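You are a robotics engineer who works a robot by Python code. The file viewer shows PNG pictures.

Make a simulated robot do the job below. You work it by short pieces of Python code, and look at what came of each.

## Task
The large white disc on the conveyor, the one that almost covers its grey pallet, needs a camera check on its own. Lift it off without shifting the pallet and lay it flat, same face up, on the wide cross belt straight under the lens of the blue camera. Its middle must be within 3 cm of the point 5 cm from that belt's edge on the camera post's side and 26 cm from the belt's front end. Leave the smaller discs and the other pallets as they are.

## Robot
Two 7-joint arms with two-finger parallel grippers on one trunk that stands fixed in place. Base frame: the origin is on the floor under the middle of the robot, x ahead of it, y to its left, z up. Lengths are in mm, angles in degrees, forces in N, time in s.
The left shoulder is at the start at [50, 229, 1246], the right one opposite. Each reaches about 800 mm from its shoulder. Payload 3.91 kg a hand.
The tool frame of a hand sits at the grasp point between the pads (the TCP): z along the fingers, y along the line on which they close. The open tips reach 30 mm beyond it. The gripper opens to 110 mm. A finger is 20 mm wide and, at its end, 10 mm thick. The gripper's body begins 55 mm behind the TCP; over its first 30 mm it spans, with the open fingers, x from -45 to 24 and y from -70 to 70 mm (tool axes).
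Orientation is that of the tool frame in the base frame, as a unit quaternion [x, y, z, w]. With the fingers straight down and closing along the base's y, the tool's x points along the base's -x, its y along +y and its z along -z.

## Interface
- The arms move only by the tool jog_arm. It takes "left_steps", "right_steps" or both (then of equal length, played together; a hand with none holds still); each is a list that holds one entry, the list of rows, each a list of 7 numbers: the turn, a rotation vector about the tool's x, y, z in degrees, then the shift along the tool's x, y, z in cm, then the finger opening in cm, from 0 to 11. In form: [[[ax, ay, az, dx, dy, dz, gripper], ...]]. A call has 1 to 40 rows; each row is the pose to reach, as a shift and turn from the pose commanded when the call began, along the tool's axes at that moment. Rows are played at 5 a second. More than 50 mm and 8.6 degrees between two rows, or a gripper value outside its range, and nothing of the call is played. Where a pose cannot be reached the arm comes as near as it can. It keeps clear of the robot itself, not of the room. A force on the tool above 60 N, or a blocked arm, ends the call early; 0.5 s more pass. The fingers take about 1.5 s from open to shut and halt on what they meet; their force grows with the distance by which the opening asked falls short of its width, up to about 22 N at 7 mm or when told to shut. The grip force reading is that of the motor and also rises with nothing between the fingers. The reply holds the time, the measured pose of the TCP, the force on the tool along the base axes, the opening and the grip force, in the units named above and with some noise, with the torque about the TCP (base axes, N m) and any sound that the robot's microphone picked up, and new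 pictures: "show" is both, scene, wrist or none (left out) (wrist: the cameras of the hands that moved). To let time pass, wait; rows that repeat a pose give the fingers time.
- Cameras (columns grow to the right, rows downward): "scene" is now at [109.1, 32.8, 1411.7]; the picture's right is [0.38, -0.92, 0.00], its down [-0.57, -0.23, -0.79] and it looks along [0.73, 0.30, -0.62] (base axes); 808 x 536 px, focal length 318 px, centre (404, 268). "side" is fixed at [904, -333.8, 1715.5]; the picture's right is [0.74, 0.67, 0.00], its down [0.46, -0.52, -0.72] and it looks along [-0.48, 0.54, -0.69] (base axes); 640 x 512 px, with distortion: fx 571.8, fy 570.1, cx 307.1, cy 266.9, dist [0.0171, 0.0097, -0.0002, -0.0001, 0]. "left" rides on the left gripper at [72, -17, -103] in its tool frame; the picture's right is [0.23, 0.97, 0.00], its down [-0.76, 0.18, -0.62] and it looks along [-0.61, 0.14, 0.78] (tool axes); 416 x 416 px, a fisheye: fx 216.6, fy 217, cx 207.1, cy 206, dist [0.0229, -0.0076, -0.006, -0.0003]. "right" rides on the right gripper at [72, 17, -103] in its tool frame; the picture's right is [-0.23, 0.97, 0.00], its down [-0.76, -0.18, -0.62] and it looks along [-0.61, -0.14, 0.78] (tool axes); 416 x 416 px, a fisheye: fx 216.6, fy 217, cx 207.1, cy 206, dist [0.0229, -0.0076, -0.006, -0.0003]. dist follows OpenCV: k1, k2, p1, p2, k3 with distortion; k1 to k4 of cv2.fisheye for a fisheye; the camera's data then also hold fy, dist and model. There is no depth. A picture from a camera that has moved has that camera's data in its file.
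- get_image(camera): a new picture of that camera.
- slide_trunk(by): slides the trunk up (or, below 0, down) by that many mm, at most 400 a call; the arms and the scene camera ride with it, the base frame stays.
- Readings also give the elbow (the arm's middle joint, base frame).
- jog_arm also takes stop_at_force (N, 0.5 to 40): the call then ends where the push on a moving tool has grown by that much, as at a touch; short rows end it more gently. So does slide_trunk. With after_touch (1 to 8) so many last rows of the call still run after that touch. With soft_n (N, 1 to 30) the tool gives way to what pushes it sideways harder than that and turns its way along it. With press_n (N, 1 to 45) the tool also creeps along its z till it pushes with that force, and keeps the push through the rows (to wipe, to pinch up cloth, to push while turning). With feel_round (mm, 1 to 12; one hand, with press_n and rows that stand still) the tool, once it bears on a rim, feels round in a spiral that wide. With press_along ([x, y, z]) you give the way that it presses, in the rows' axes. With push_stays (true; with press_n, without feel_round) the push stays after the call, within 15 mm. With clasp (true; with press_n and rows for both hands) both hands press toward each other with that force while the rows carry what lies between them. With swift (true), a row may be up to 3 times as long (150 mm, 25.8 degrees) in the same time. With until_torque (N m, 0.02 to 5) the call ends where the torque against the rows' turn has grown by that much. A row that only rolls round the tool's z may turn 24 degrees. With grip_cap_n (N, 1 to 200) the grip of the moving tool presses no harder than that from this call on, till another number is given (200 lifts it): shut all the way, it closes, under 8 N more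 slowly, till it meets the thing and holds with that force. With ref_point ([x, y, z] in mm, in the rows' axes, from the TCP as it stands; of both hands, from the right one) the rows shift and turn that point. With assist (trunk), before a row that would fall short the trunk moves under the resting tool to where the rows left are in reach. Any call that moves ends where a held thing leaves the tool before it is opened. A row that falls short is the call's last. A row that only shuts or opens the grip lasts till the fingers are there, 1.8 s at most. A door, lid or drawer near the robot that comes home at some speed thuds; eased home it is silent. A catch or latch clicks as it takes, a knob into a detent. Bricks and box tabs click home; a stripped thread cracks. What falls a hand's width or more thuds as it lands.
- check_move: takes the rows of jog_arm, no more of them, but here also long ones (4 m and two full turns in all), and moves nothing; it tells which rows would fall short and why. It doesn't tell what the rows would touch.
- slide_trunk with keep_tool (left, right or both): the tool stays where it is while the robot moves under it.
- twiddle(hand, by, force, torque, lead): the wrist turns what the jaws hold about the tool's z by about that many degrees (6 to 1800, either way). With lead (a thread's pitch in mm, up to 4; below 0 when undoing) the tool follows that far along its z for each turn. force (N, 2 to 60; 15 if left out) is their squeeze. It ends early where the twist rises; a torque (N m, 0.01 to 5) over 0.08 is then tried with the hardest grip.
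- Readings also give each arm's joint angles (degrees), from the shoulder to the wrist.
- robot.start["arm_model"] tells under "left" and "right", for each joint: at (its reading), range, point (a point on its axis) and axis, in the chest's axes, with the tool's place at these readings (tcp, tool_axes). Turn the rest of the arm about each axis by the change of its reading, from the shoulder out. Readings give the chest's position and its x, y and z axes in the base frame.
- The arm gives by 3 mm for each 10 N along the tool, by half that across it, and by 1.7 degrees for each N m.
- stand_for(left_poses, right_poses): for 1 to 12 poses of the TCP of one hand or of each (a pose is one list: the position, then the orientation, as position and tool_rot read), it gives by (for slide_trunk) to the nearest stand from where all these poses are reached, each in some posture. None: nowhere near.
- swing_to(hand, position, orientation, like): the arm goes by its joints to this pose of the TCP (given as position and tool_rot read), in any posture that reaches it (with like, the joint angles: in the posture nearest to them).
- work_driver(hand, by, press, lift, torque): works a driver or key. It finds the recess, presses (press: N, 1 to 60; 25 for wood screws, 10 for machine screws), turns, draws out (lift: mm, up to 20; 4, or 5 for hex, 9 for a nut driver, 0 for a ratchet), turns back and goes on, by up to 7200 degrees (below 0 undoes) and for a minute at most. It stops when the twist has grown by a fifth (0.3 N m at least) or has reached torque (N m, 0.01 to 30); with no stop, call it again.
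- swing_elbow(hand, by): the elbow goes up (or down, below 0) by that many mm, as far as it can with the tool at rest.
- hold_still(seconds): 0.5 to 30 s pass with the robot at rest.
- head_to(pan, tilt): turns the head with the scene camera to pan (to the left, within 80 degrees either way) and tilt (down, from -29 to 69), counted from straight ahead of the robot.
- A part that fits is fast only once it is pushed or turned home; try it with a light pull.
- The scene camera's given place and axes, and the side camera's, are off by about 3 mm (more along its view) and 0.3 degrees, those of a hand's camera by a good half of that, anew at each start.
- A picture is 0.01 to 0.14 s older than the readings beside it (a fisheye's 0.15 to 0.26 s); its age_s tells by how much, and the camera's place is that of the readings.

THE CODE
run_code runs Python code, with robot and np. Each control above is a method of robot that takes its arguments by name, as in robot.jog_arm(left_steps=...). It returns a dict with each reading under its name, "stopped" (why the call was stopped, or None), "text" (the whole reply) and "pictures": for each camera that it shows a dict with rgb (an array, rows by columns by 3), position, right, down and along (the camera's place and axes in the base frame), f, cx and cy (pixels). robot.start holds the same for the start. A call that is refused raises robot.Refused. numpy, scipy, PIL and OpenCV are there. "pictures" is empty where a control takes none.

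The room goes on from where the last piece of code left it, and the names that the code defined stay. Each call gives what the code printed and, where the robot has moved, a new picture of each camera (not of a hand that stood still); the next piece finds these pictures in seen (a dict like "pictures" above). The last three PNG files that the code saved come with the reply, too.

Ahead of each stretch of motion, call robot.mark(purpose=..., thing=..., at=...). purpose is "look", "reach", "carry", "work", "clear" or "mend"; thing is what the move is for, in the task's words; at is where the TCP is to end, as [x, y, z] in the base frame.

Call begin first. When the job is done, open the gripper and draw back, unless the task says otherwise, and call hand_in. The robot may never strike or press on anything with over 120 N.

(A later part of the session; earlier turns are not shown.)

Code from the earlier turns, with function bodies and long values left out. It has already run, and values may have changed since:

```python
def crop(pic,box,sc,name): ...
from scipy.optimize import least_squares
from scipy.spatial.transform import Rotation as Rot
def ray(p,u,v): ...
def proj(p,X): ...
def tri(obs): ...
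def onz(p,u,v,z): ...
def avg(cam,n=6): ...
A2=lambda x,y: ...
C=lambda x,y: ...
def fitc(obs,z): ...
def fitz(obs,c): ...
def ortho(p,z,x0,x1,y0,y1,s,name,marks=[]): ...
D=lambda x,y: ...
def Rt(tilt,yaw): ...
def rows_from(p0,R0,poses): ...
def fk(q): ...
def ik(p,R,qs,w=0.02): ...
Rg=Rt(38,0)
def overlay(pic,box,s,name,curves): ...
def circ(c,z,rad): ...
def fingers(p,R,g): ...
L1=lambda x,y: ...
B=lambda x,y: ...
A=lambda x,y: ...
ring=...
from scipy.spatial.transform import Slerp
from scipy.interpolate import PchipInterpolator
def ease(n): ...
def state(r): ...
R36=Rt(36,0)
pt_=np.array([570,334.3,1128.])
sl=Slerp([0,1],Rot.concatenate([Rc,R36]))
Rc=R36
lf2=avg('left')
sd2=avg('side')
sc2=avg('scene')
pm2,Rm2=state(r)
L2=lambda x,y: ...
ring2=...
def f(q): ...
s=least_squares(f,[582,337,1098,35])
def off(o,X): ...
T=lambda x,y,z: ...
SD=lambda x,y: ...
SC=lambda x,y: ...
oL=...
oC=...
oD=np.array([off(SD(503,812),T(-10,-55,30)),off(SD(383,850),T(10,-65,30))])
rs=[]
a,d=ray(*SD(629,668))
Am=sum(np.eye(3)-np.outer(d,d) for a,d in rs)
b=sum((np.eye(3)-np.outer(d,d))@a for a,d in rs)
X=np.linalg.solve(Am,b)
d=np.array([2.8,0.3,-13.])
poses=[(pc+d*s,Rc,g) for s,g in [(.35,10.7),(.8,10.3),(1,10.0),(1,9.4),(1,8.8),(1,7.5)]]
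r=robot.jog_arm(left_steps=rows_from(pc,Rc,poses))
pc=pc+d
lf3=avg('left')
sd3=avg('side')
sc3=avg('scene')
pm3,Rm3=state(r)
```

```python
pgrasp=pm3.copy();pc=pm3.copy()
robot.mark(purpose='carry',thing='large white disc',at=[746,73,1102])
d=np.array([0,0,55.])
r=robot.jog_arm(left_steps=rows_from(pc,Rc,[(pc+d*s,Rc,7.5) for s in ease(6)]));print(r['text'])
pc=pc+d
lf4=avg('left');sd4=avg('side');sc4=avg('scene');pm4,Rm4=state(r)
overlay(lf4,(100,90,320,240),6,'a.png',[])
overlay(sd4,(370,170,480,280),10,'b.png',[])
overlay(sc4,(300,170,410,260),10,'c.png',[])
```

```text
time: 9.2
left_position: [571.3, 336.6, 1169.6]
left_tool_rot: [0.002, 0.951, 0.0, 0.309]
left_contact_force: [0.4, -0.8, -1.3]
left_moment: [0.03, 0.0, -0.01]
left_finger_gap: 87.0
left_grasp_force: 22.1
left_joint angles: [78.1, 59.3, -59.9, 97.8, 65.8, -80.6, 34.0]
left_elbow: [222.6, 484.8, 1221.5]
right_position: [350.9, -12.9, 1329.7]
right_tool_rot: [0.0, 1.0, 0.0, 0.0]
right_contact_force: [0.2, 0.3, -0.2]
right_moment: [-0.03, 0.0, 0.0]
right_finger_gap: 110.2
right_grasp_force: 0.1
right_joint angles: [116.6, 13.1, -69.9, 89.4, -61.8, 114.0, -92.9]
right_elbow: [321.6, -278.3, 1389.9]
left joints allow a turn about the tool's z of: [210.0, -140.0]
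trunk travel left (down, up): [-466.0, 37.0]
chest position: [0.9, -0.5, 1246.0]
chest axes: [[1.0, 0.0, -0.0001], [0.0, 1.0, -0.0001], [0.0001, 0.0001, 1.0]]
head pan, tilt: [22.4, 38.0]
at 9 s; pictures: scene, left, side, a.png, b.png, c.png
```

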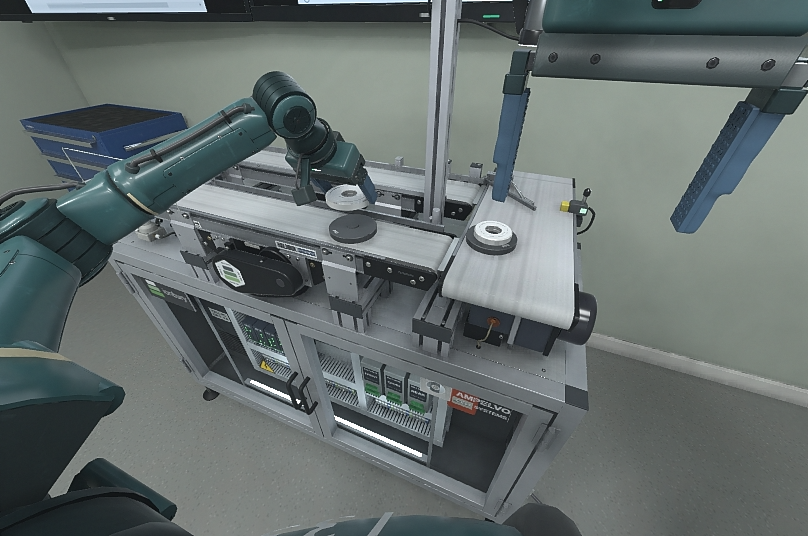

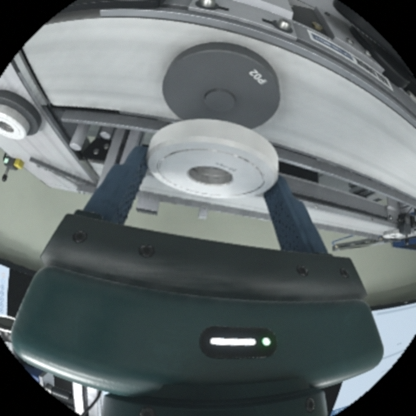

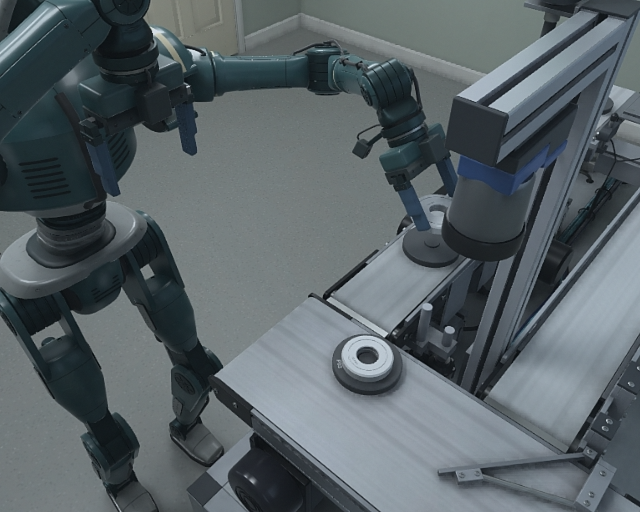

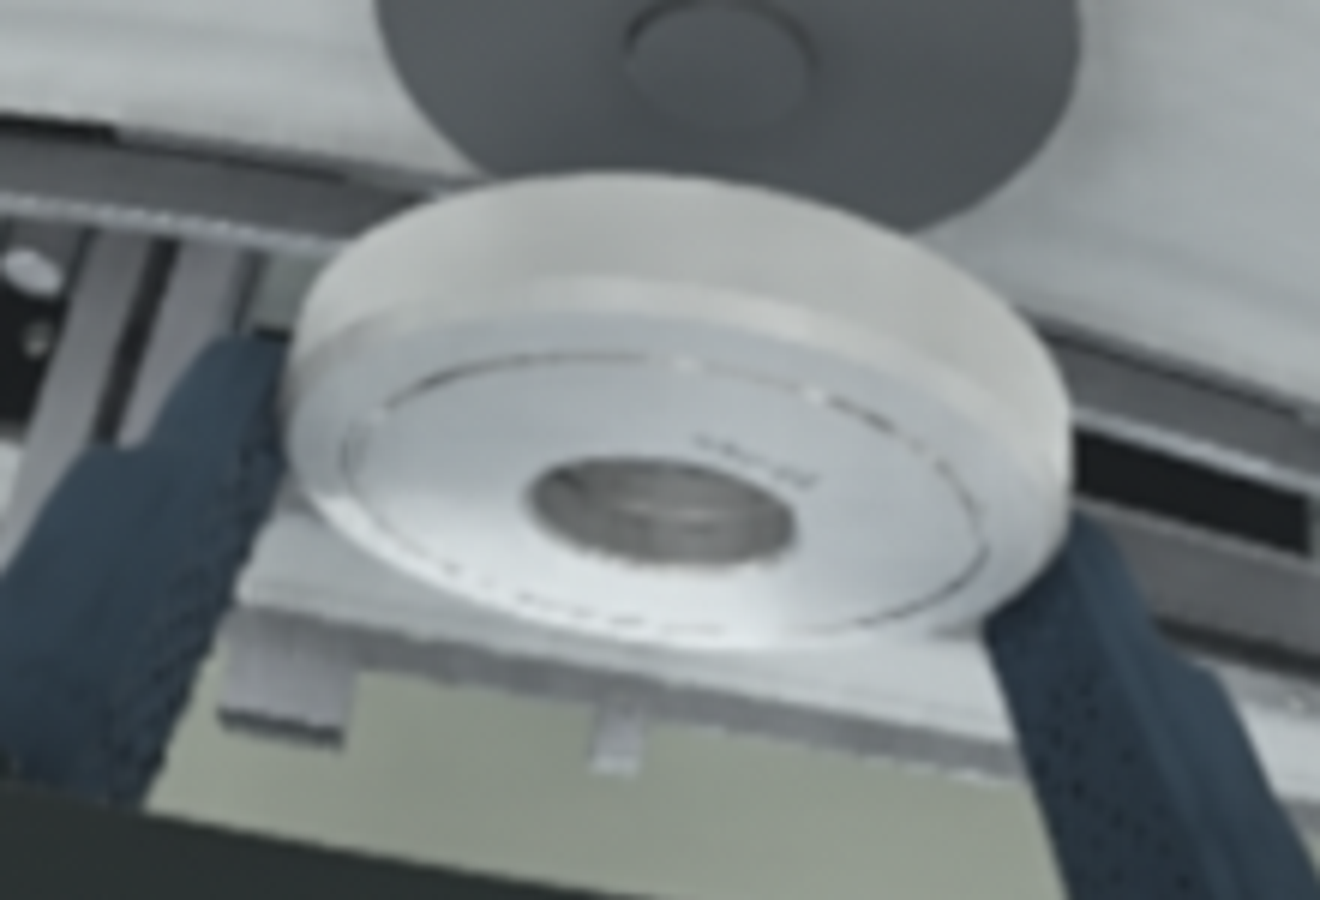

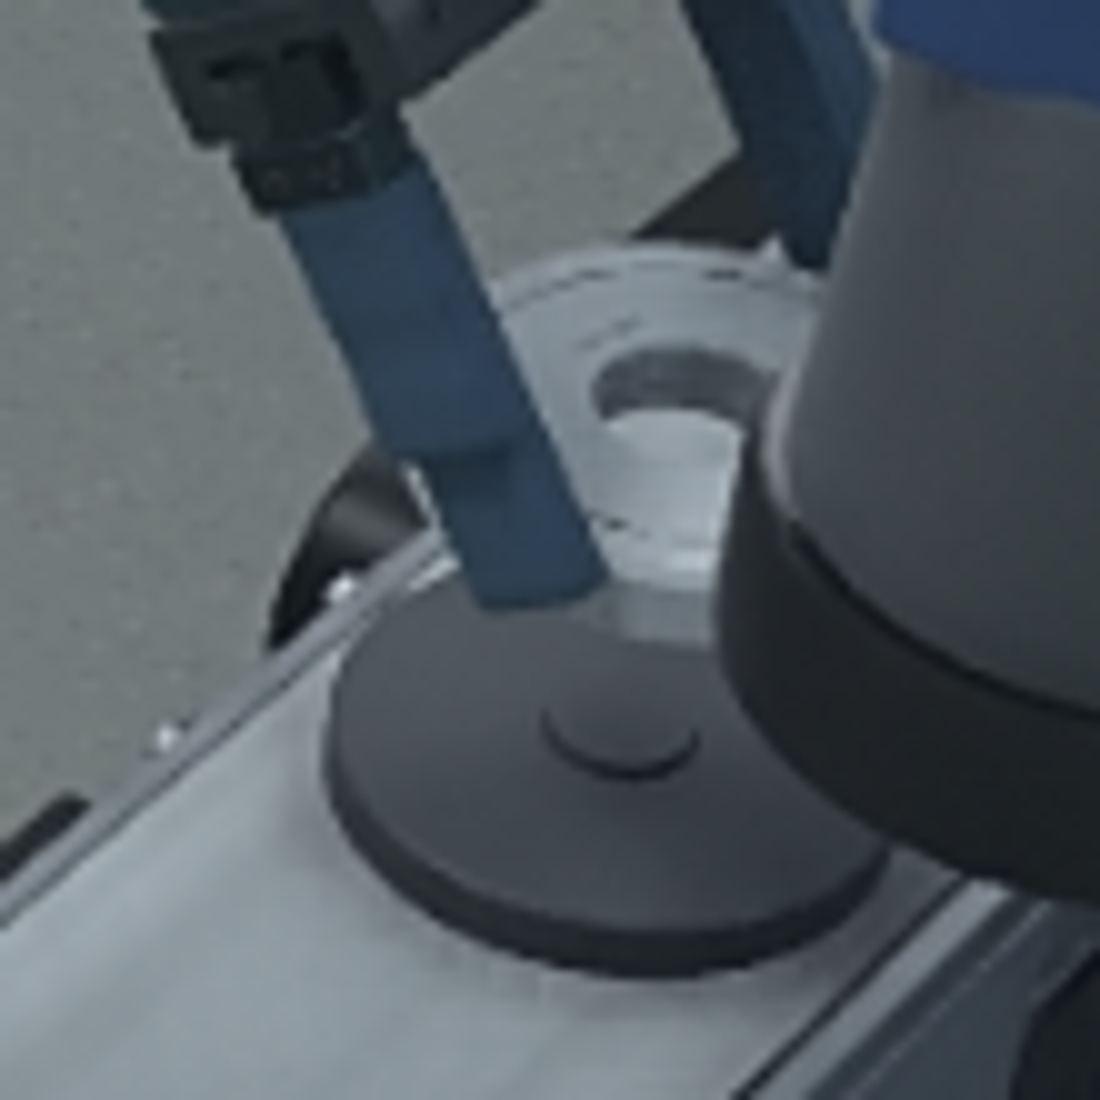

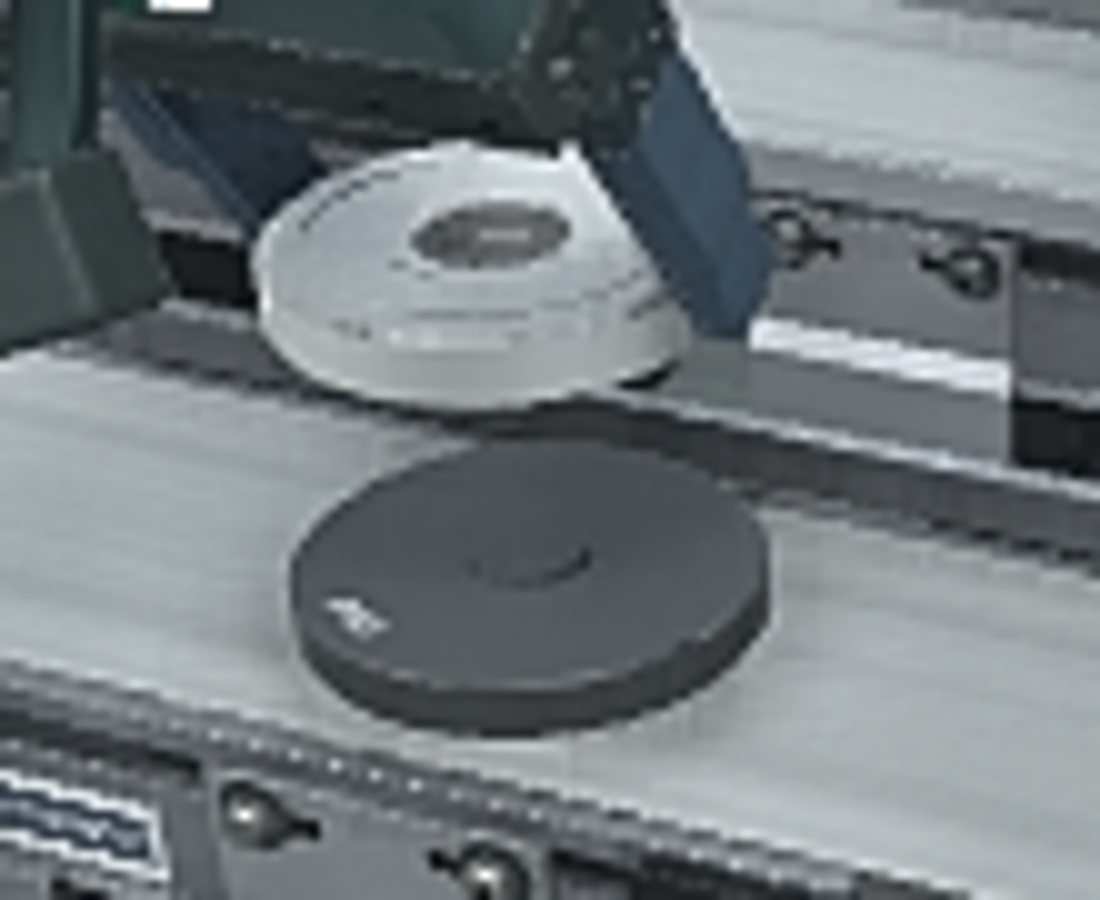

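```python
pc=pm4.copy()
W=np.array([pc,[588,235,1174],[638,132,1174],[698,85,1168],[736,75,1152],[745,73.7,1128],[745.3,73.7,1113]])
u=np.r_[0,np.cumsum(np.linalg.norm(np.diff(W,axis=0),axis=1))];u/=u[-1]
sp=PchipInterpolator(u,W)
poses=[(sp(s),Rt(36,-6*min(1,s/.85)),7.5) for s in ease(22)]
rows=rows_from(pc,Rc,poses)
c=robot.check_move(left_steps=rows_from(pc,Rc,poses+[(W[-1]-[0,0,18],Rt(36,-6),7.5)]));print(c['text'])
if 'every row is in reach' in c['text']:
    robot.mark(purpose='carry',thing='large white disc',at=[745,74,1102])
    r=robot.jog_arm(left_steps=rows);print(r['text'])
    pc=W[-1];Rc=Rt(36,-6)
    lf5=avg('left');sd5=avg('side');sc5=avg('scene');pm5,Rm5=state(r)
    overlay(lf5,(50,0,370,260),4,'a.png',[])
    overlay(sd5,(320,300,520,480),6,'b.png',[(circ((756.5,70.5),1076,43.7),(0,255,0))])
    overlay(sc5,(430,140,570,270),8,'c.png',[])
```

```text
every row is in reach
time: 13.8
left_position: [746.3, 72.1, 1113.6]
left_tool_rot: [0.05, 0.949, -0.015, 0.31]
left_contact_force: [0.6, 0.4, -1.3]
left_moment: [-0.01, 0.02, 0.0]
left_finger_gap: 87.0
left_grasp_force: 21.7
left_joint angles: [86.5, -1.7, -66.3, 27.3, 53.4, -63.9, 23.0]
left_elbow: [357.0, 201.0, 1232.5]
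right_position: [350.9, -13.0, 1329.7]
right_tool_rot: [0.0, 1.0, 0.0, 0.0]
right_contact_force: [0.2, 0.0, 0.3]
right_moment: [-0.02, 0.0, 0.03]
right_finger_gap: 110.2
right_grasp_force: 0.1
right_joint angles: [116.6, 13.1, -69.9, 89.4, -61.8, 114.1, -92.9]
right_elbow: [321.6, -278.3, 1389.9]
left joints allow a turn about the tool's z of: [190.0, -150.0]
trunk travel left (down, up): [-466.0, 37.0]
chest position: [0.9, -0.6, 1245.7]
chest axes: [[1.0, 0.0, -0.0001], [0.0, 1.0, 0.0], [0.0001, 0.0, 1.0]]
head pan, tilt: [22.4, 38.0]
at 14 s; pictures: scene, left, side, a.png, b.png, c.png
```

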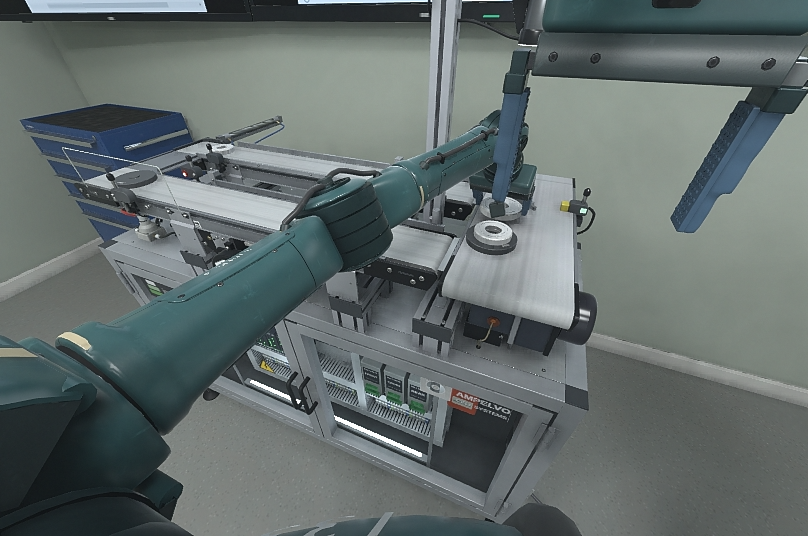

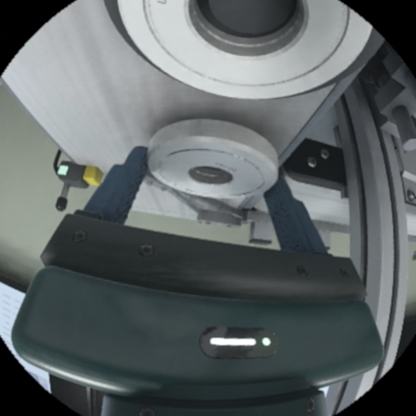

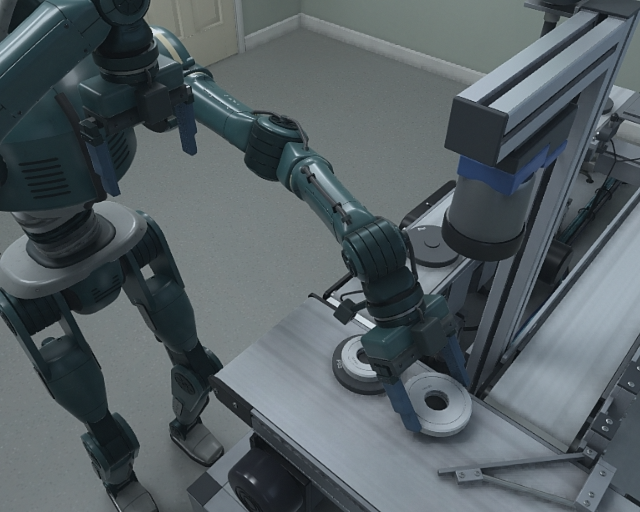

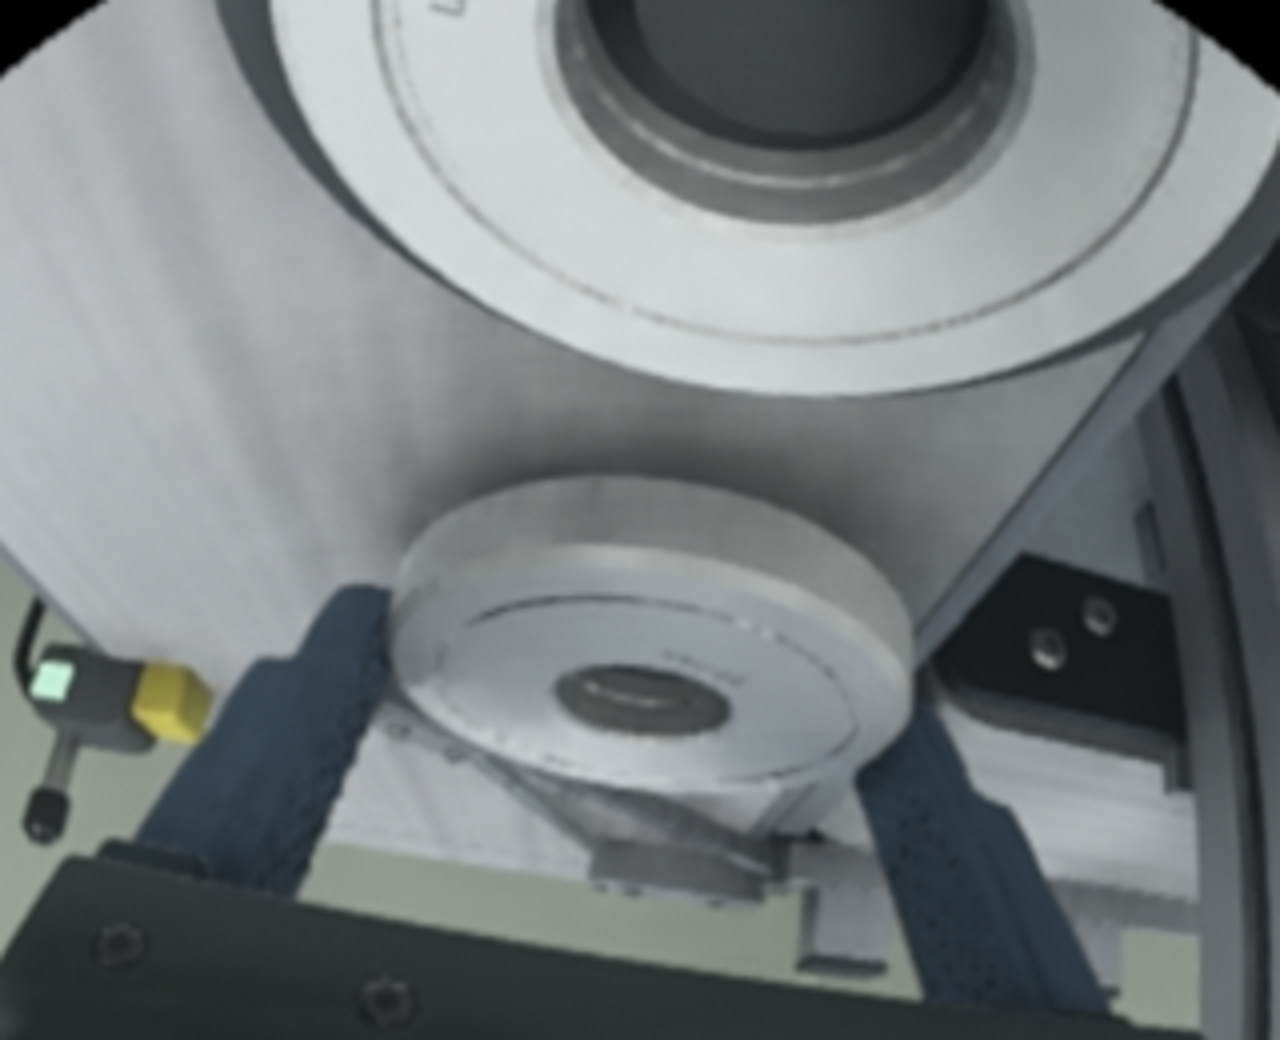

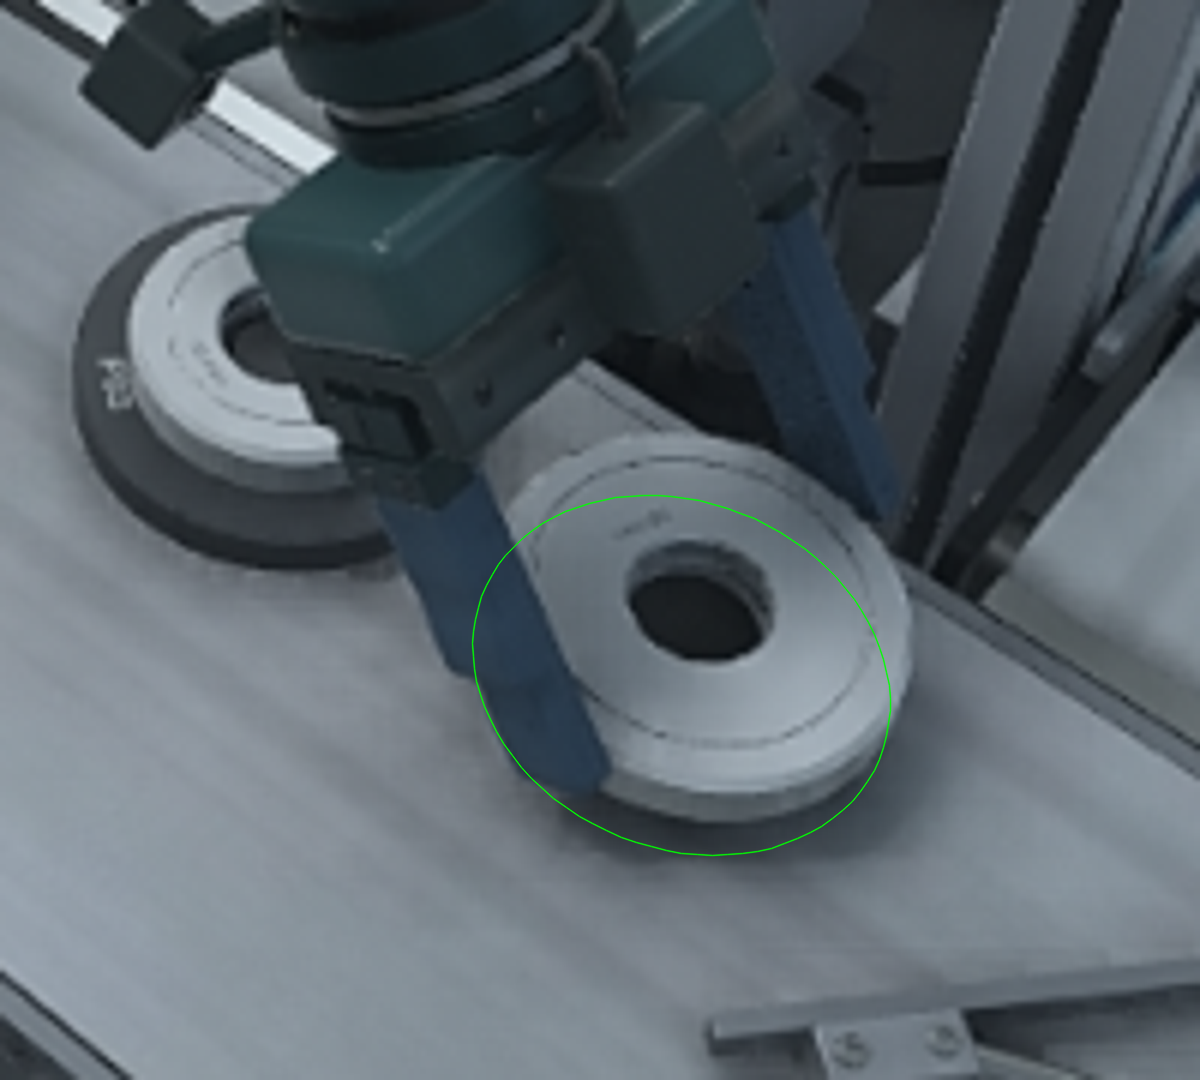

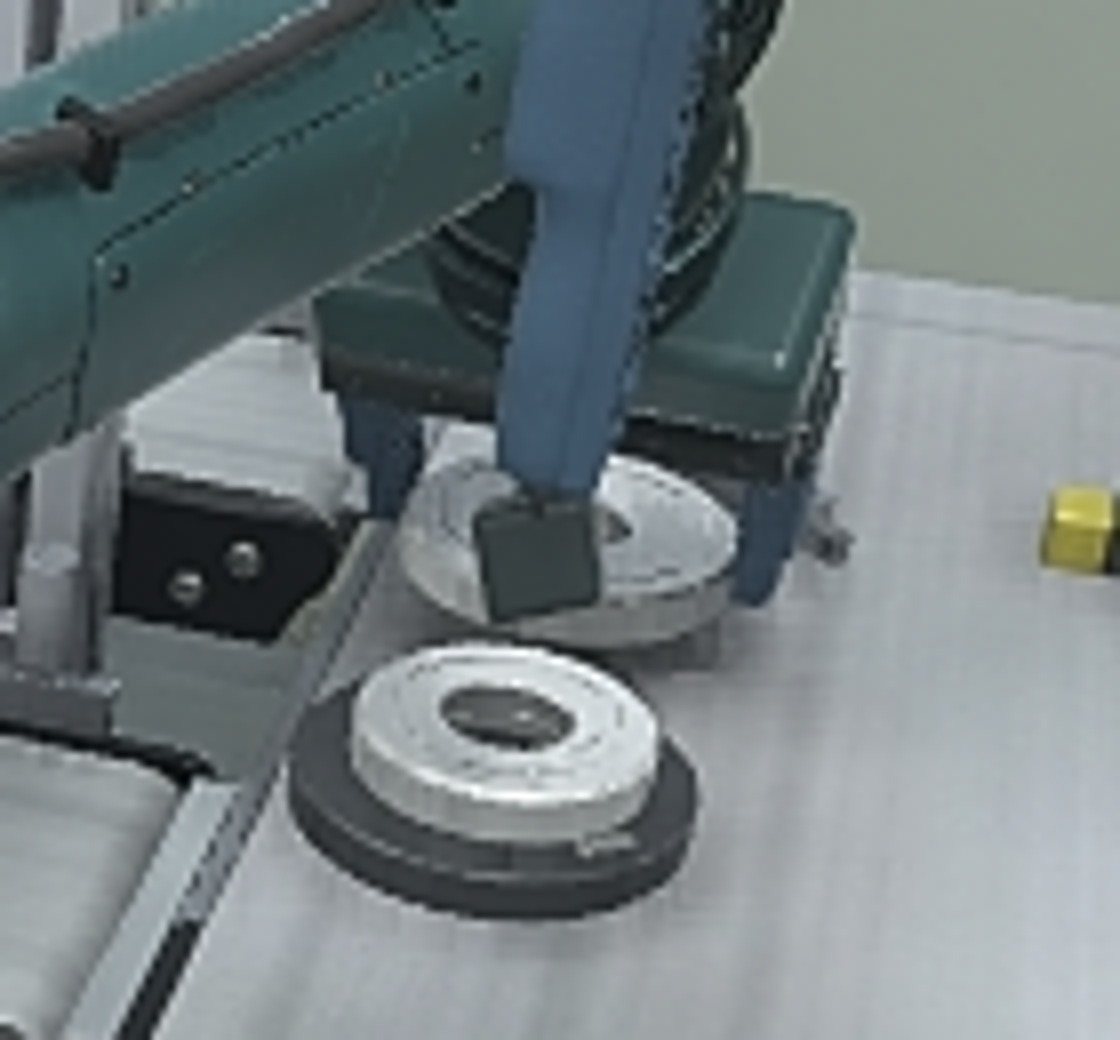

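```python
h=onz(sd5,320+700/6-.5,300+600/6-.5,1100.2);print(h)
dxy=np.clip(np.array([757,69.5])-h[:2],-5,5);print(dxy)
pc=pm5.copy()
poses=[(pc+np.r_[dxy*min(1,dz/7),-dz],Rc,7.5) for dz in (3.5,7,9,10.5,12,13.5,15,16.5,18)]
robot.mark(purpose='carry',thing='large white disc',at=[float(round(v)) for v in (*(pc[:2]+dxy),1102)])
r=robot.jog_arm(left_steps=rows_from(pc,Rc,poses),stop_at_force=3);print(r['text'])
lf6=avg('left');sd6=avg('side');sc6=avg('scene');pm6,Rm6=state(r)
overlay(lf6,(100,90,320,240),6,'a.png',[])
overlay(sd6,(320,300,520,480),6,'b.png',[(circ((756.5,70.5),1076,43.7),(0,255,0))])
overlay(sc6,(430,140,570,270),8,'c.png',[])
```

```text
[ 756.5   71.7 1100.2]
[ 0.5 -2.2]
time: 15.8
left_position: [746.3, 69.1, 1101.7]
left_tool_rot: [0.05, 0.949, -0.015, 0.31]
left_contact_force: [0.4, 0.0, 0.8]
left_moment: [-0.03, 0.03, 0.01]
left_finger_gap: 87.0
left_grasp_force: 21.9
left_joint angles: [85.5, -2.2, -66.3, 26.8, 52.8, -62.7, 23.3]
left_elbow: [359.2, 198.0, 1227.8]
right_position: [350.8, -13.0, 1329.7]
right_tool_rot: [0.0, 1.0, 0.0, 0.0]
right_contact_force: [0.0, 0.6, 0.8]
right_moment: [0.01, -0.03, -0.01]
right_finger_gap: 110.2
right_grasp_force: 0.1
right_joint angles: [116.6, 13.1, -69.9, 89.4, -61.8, 114.1, -92.9]
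right_elbow: [321.6, -278.3, 1389.9]
left joints allow a turn about the tool's z of: [190.0, -150.0]
trunk travel left (down, up): [-466.0, 37.0]
chest position: [0.8, -0.6, 1245.7]
chest axes: [[1.0, 0.0, 0.0], [0.0, 1.0, 0.0], [0.0, 0.0, 1.0]]
head pan, tilt: [22.4, 38.0]
stopped in row 7 (left hand): the force on the tool changed by as much as was asked; the commanded pose now lies on the row's line, as far along as the tool got
at 16 s; pictures: scene, left, side, a.png, b.png, c.png
```

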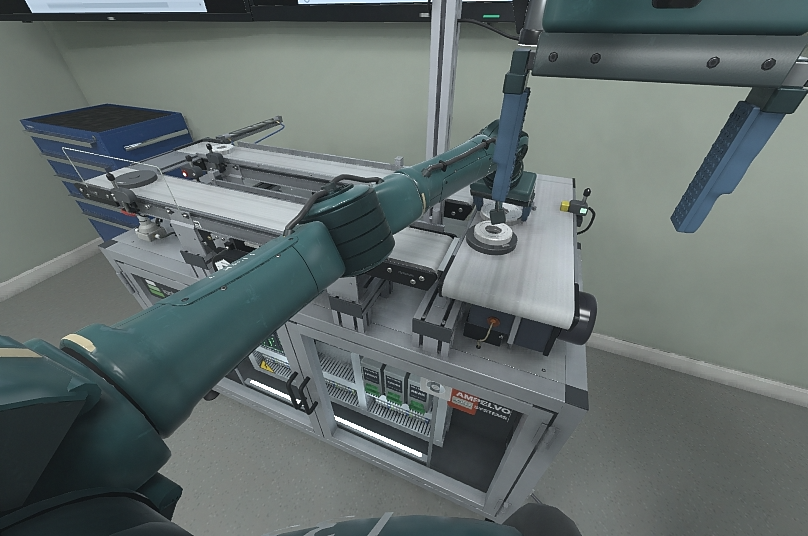

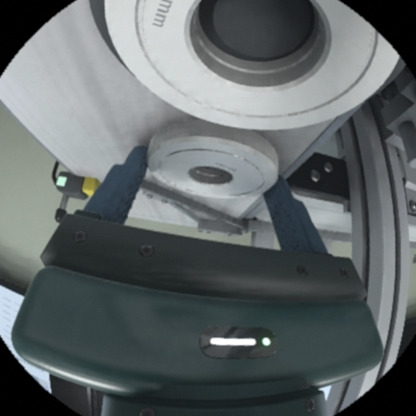

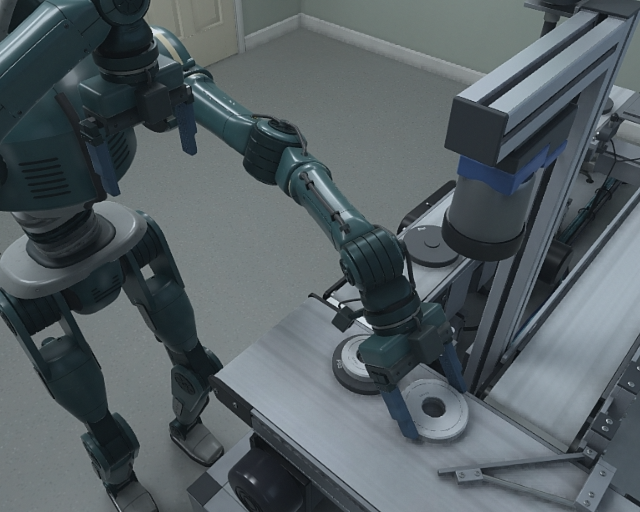

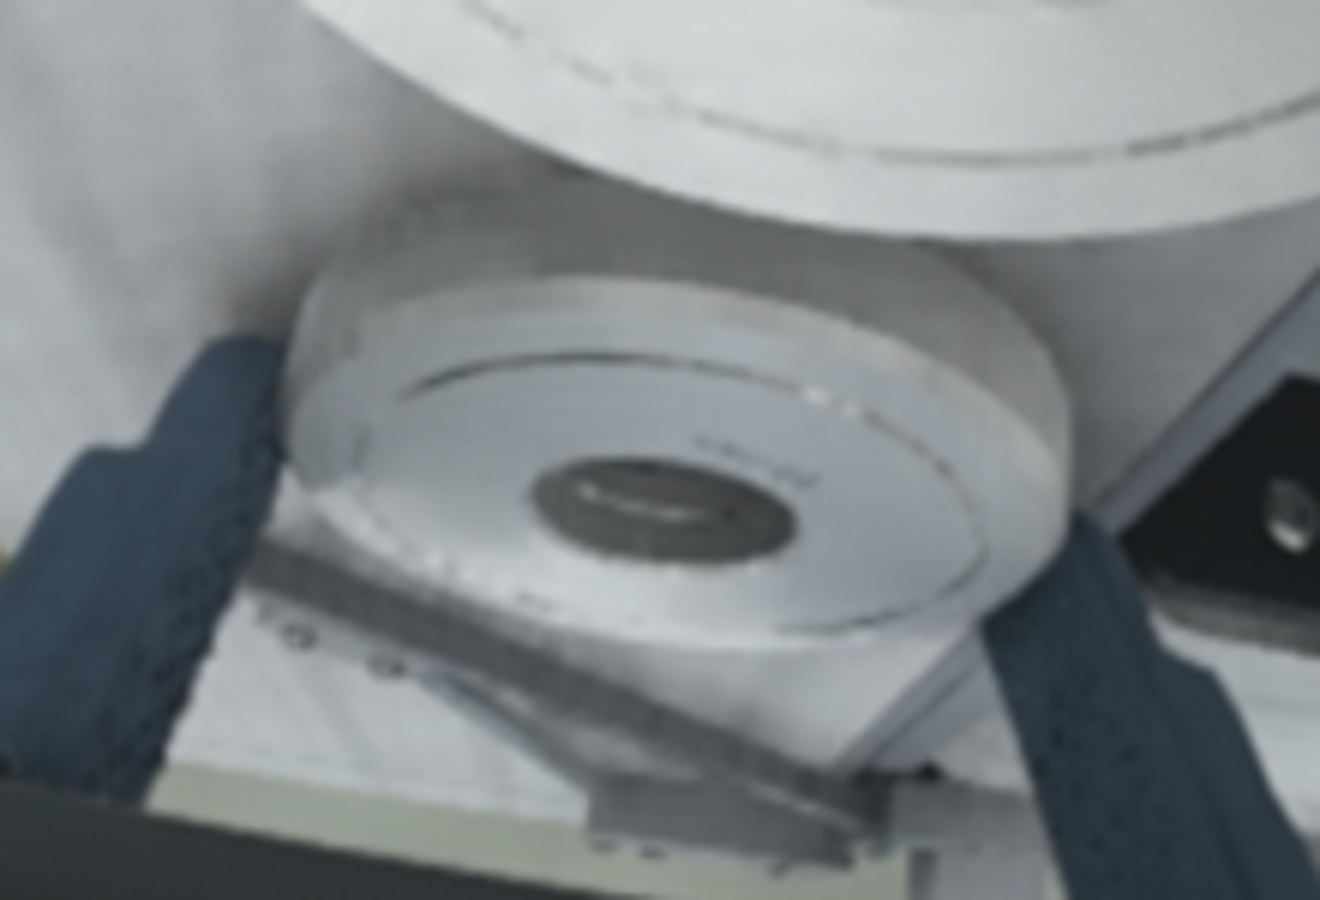

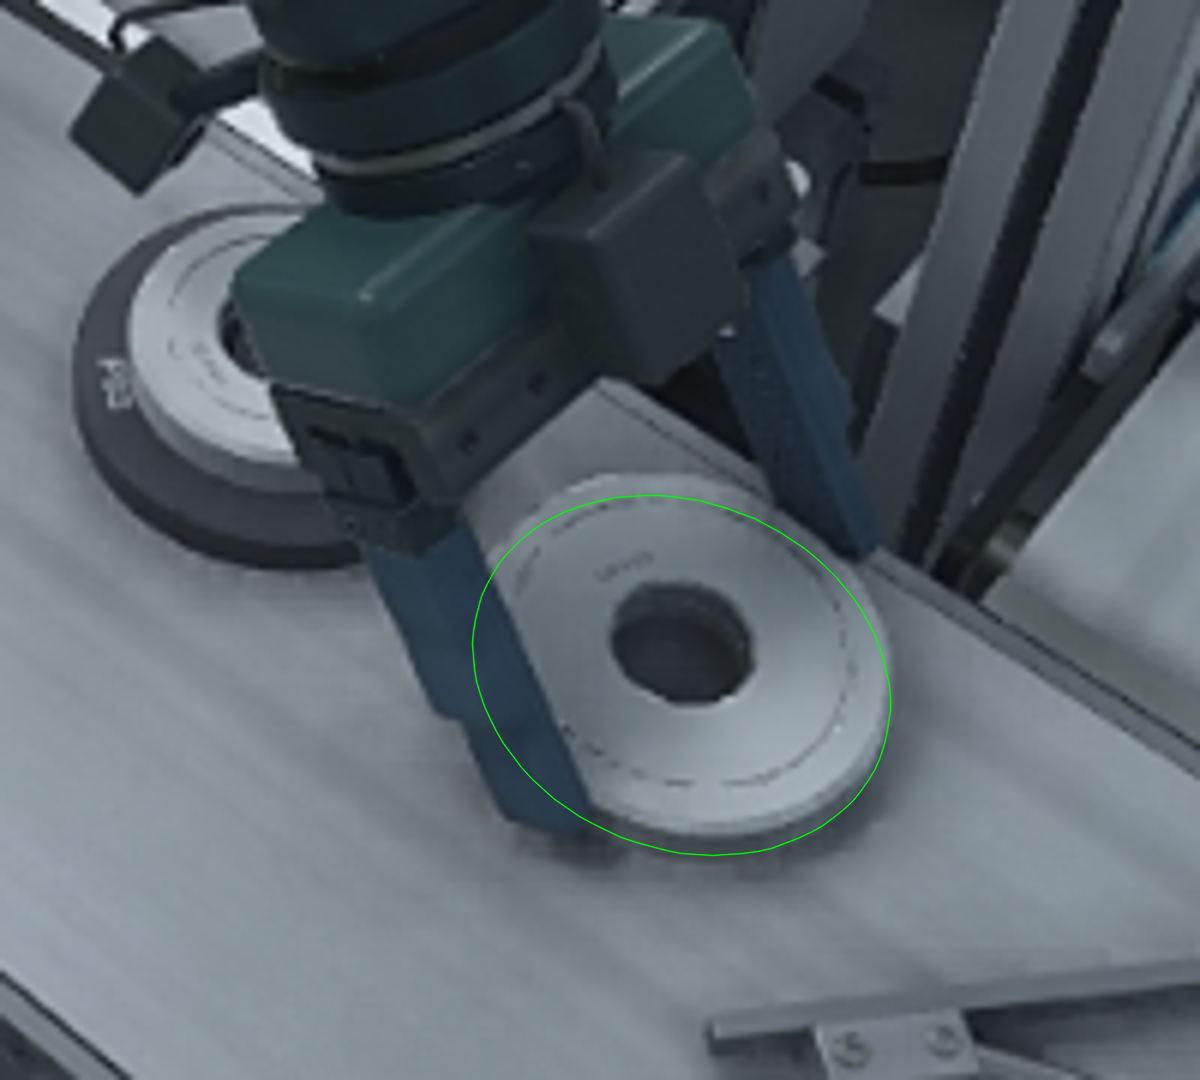

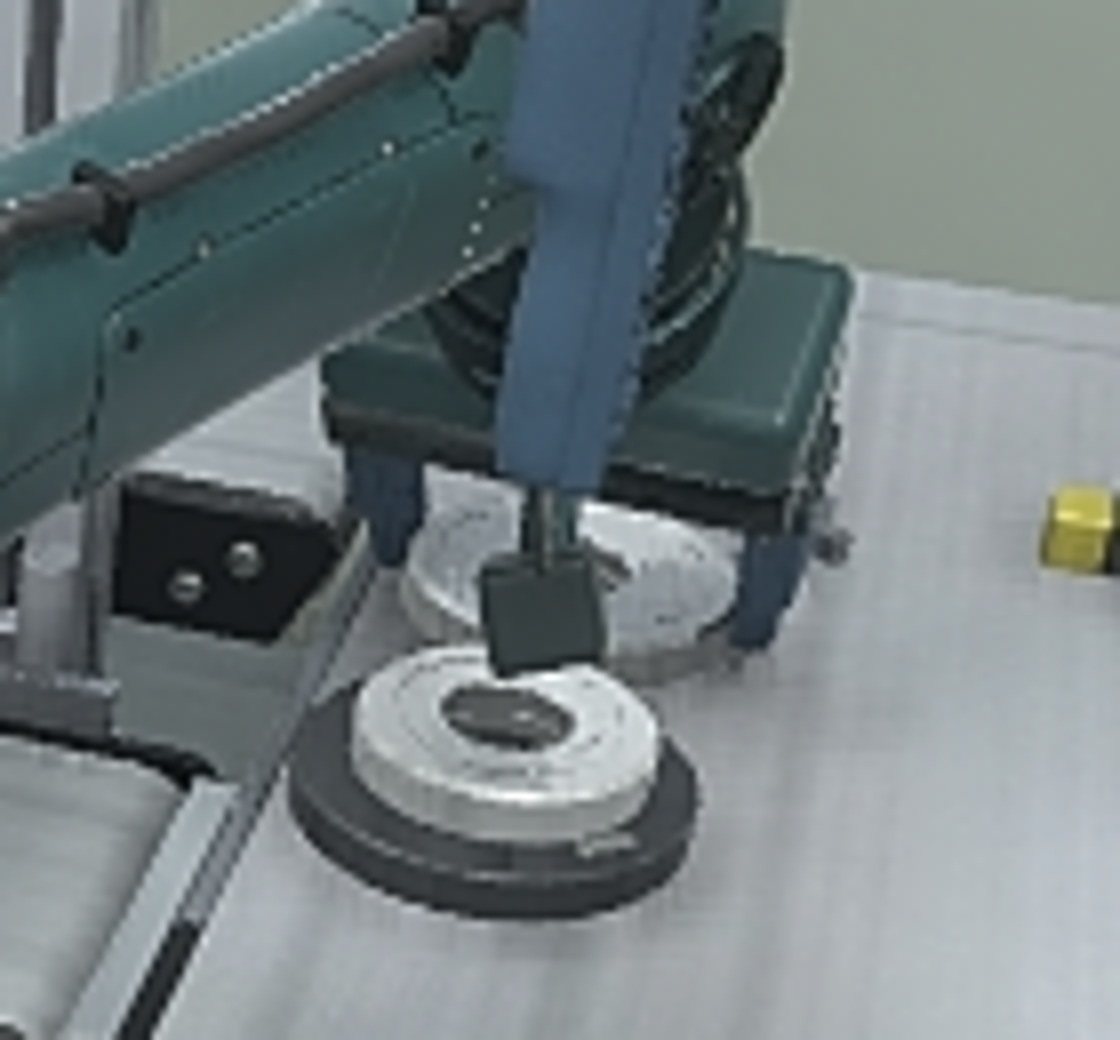

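```python
pc=pm6.copy()
W=np.array([pc,pc+[-6,1,30],pc+[-40,8,72],[640,115,1200],[560,200,1215]])
u=np.r_[0,np.cumsum(np.linalg.norm(np.diff(W,axis=0),axis=1))];u/=u[-1];sp=PchipInterpolator(u,W)
poses=[(pc,Rc,10.5)]+[(sp(s),Rc,11) for s in ease(14)]
rows=rows_from(pc,Rc,poses)
c=robot.check_move(left_steps=rows);print(c['text'])
if 'every row is in reach' in c['text']:
    robot.mark(purpose='clear',thing='large white disc',at=[560,200,1215])
    r=robot.jog_arm(left_steps=rows);print(r['text'])
    sd7=avg('side');sc7=avg('scene')
    overlay(sd7,(320,200,520,460),5,'a.png',[(circ((756.5,70.5),1076,43.7),(0,255,0)),(circ((581.8,332.9),1076.2,47.2),(255,0,0))])
    ortho(sd7,1076,440,1000,-150,450,2,'b.png',[(756.7,70.5,30)])
    overlay(sc7,(300,140,600,340),4,'c.png',[])
```

```text
every row is in reach
time: 19.4
left_position: [557.6, 200.4, 1214.9]
left_tool_rot: [0.05, 0.949, -0.015, 0.31]
left_contact_force: [-0.3, 0.2, -0.4]
left_moment: [-0.03, 0.01, -0.02]
left_finger_gap: 109.9
left_grasp_force: 0.0
left_joint angles: [81.6, 42.0, -56.1, 102.0, 61.6, -94.1, 43.7]
left_elbow: [292.1, 426.2, 1224.9]
right_position: [350.7, -12.9, 1329.8]
right_tool_rot: [0.0, 1.0, 0.0, 0.0]
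right_contact_force: [0.8, 0.4, 0.0]
right_moment: [-0.02, 0.04, -0.06]
right_finger_gap: 110.2
right_grasp_force: 0.1
right_joint angles: [116.5, 13.2, -69.9, 89.5, -61.9, 113.9, -92.9]
right_elbow: [322.6, -278.8, 1389.7]
left joints allow a turn about the tool's z of: [220.0, -140.0]
trunk travel left (down, up): [-466.0, 37.0]
chest position: [1.1, 0.4, 1247.6]
chest axes: [[1.0, 0.0, 0.0001], [0.0, 1.0, -0.0001], [-0.0001, 0.0001, 1.0]]
head pan, tilt: [22.4, 38.0]
at 19 s; pictures: scene, left, side, a.png, b.png, c.png
```

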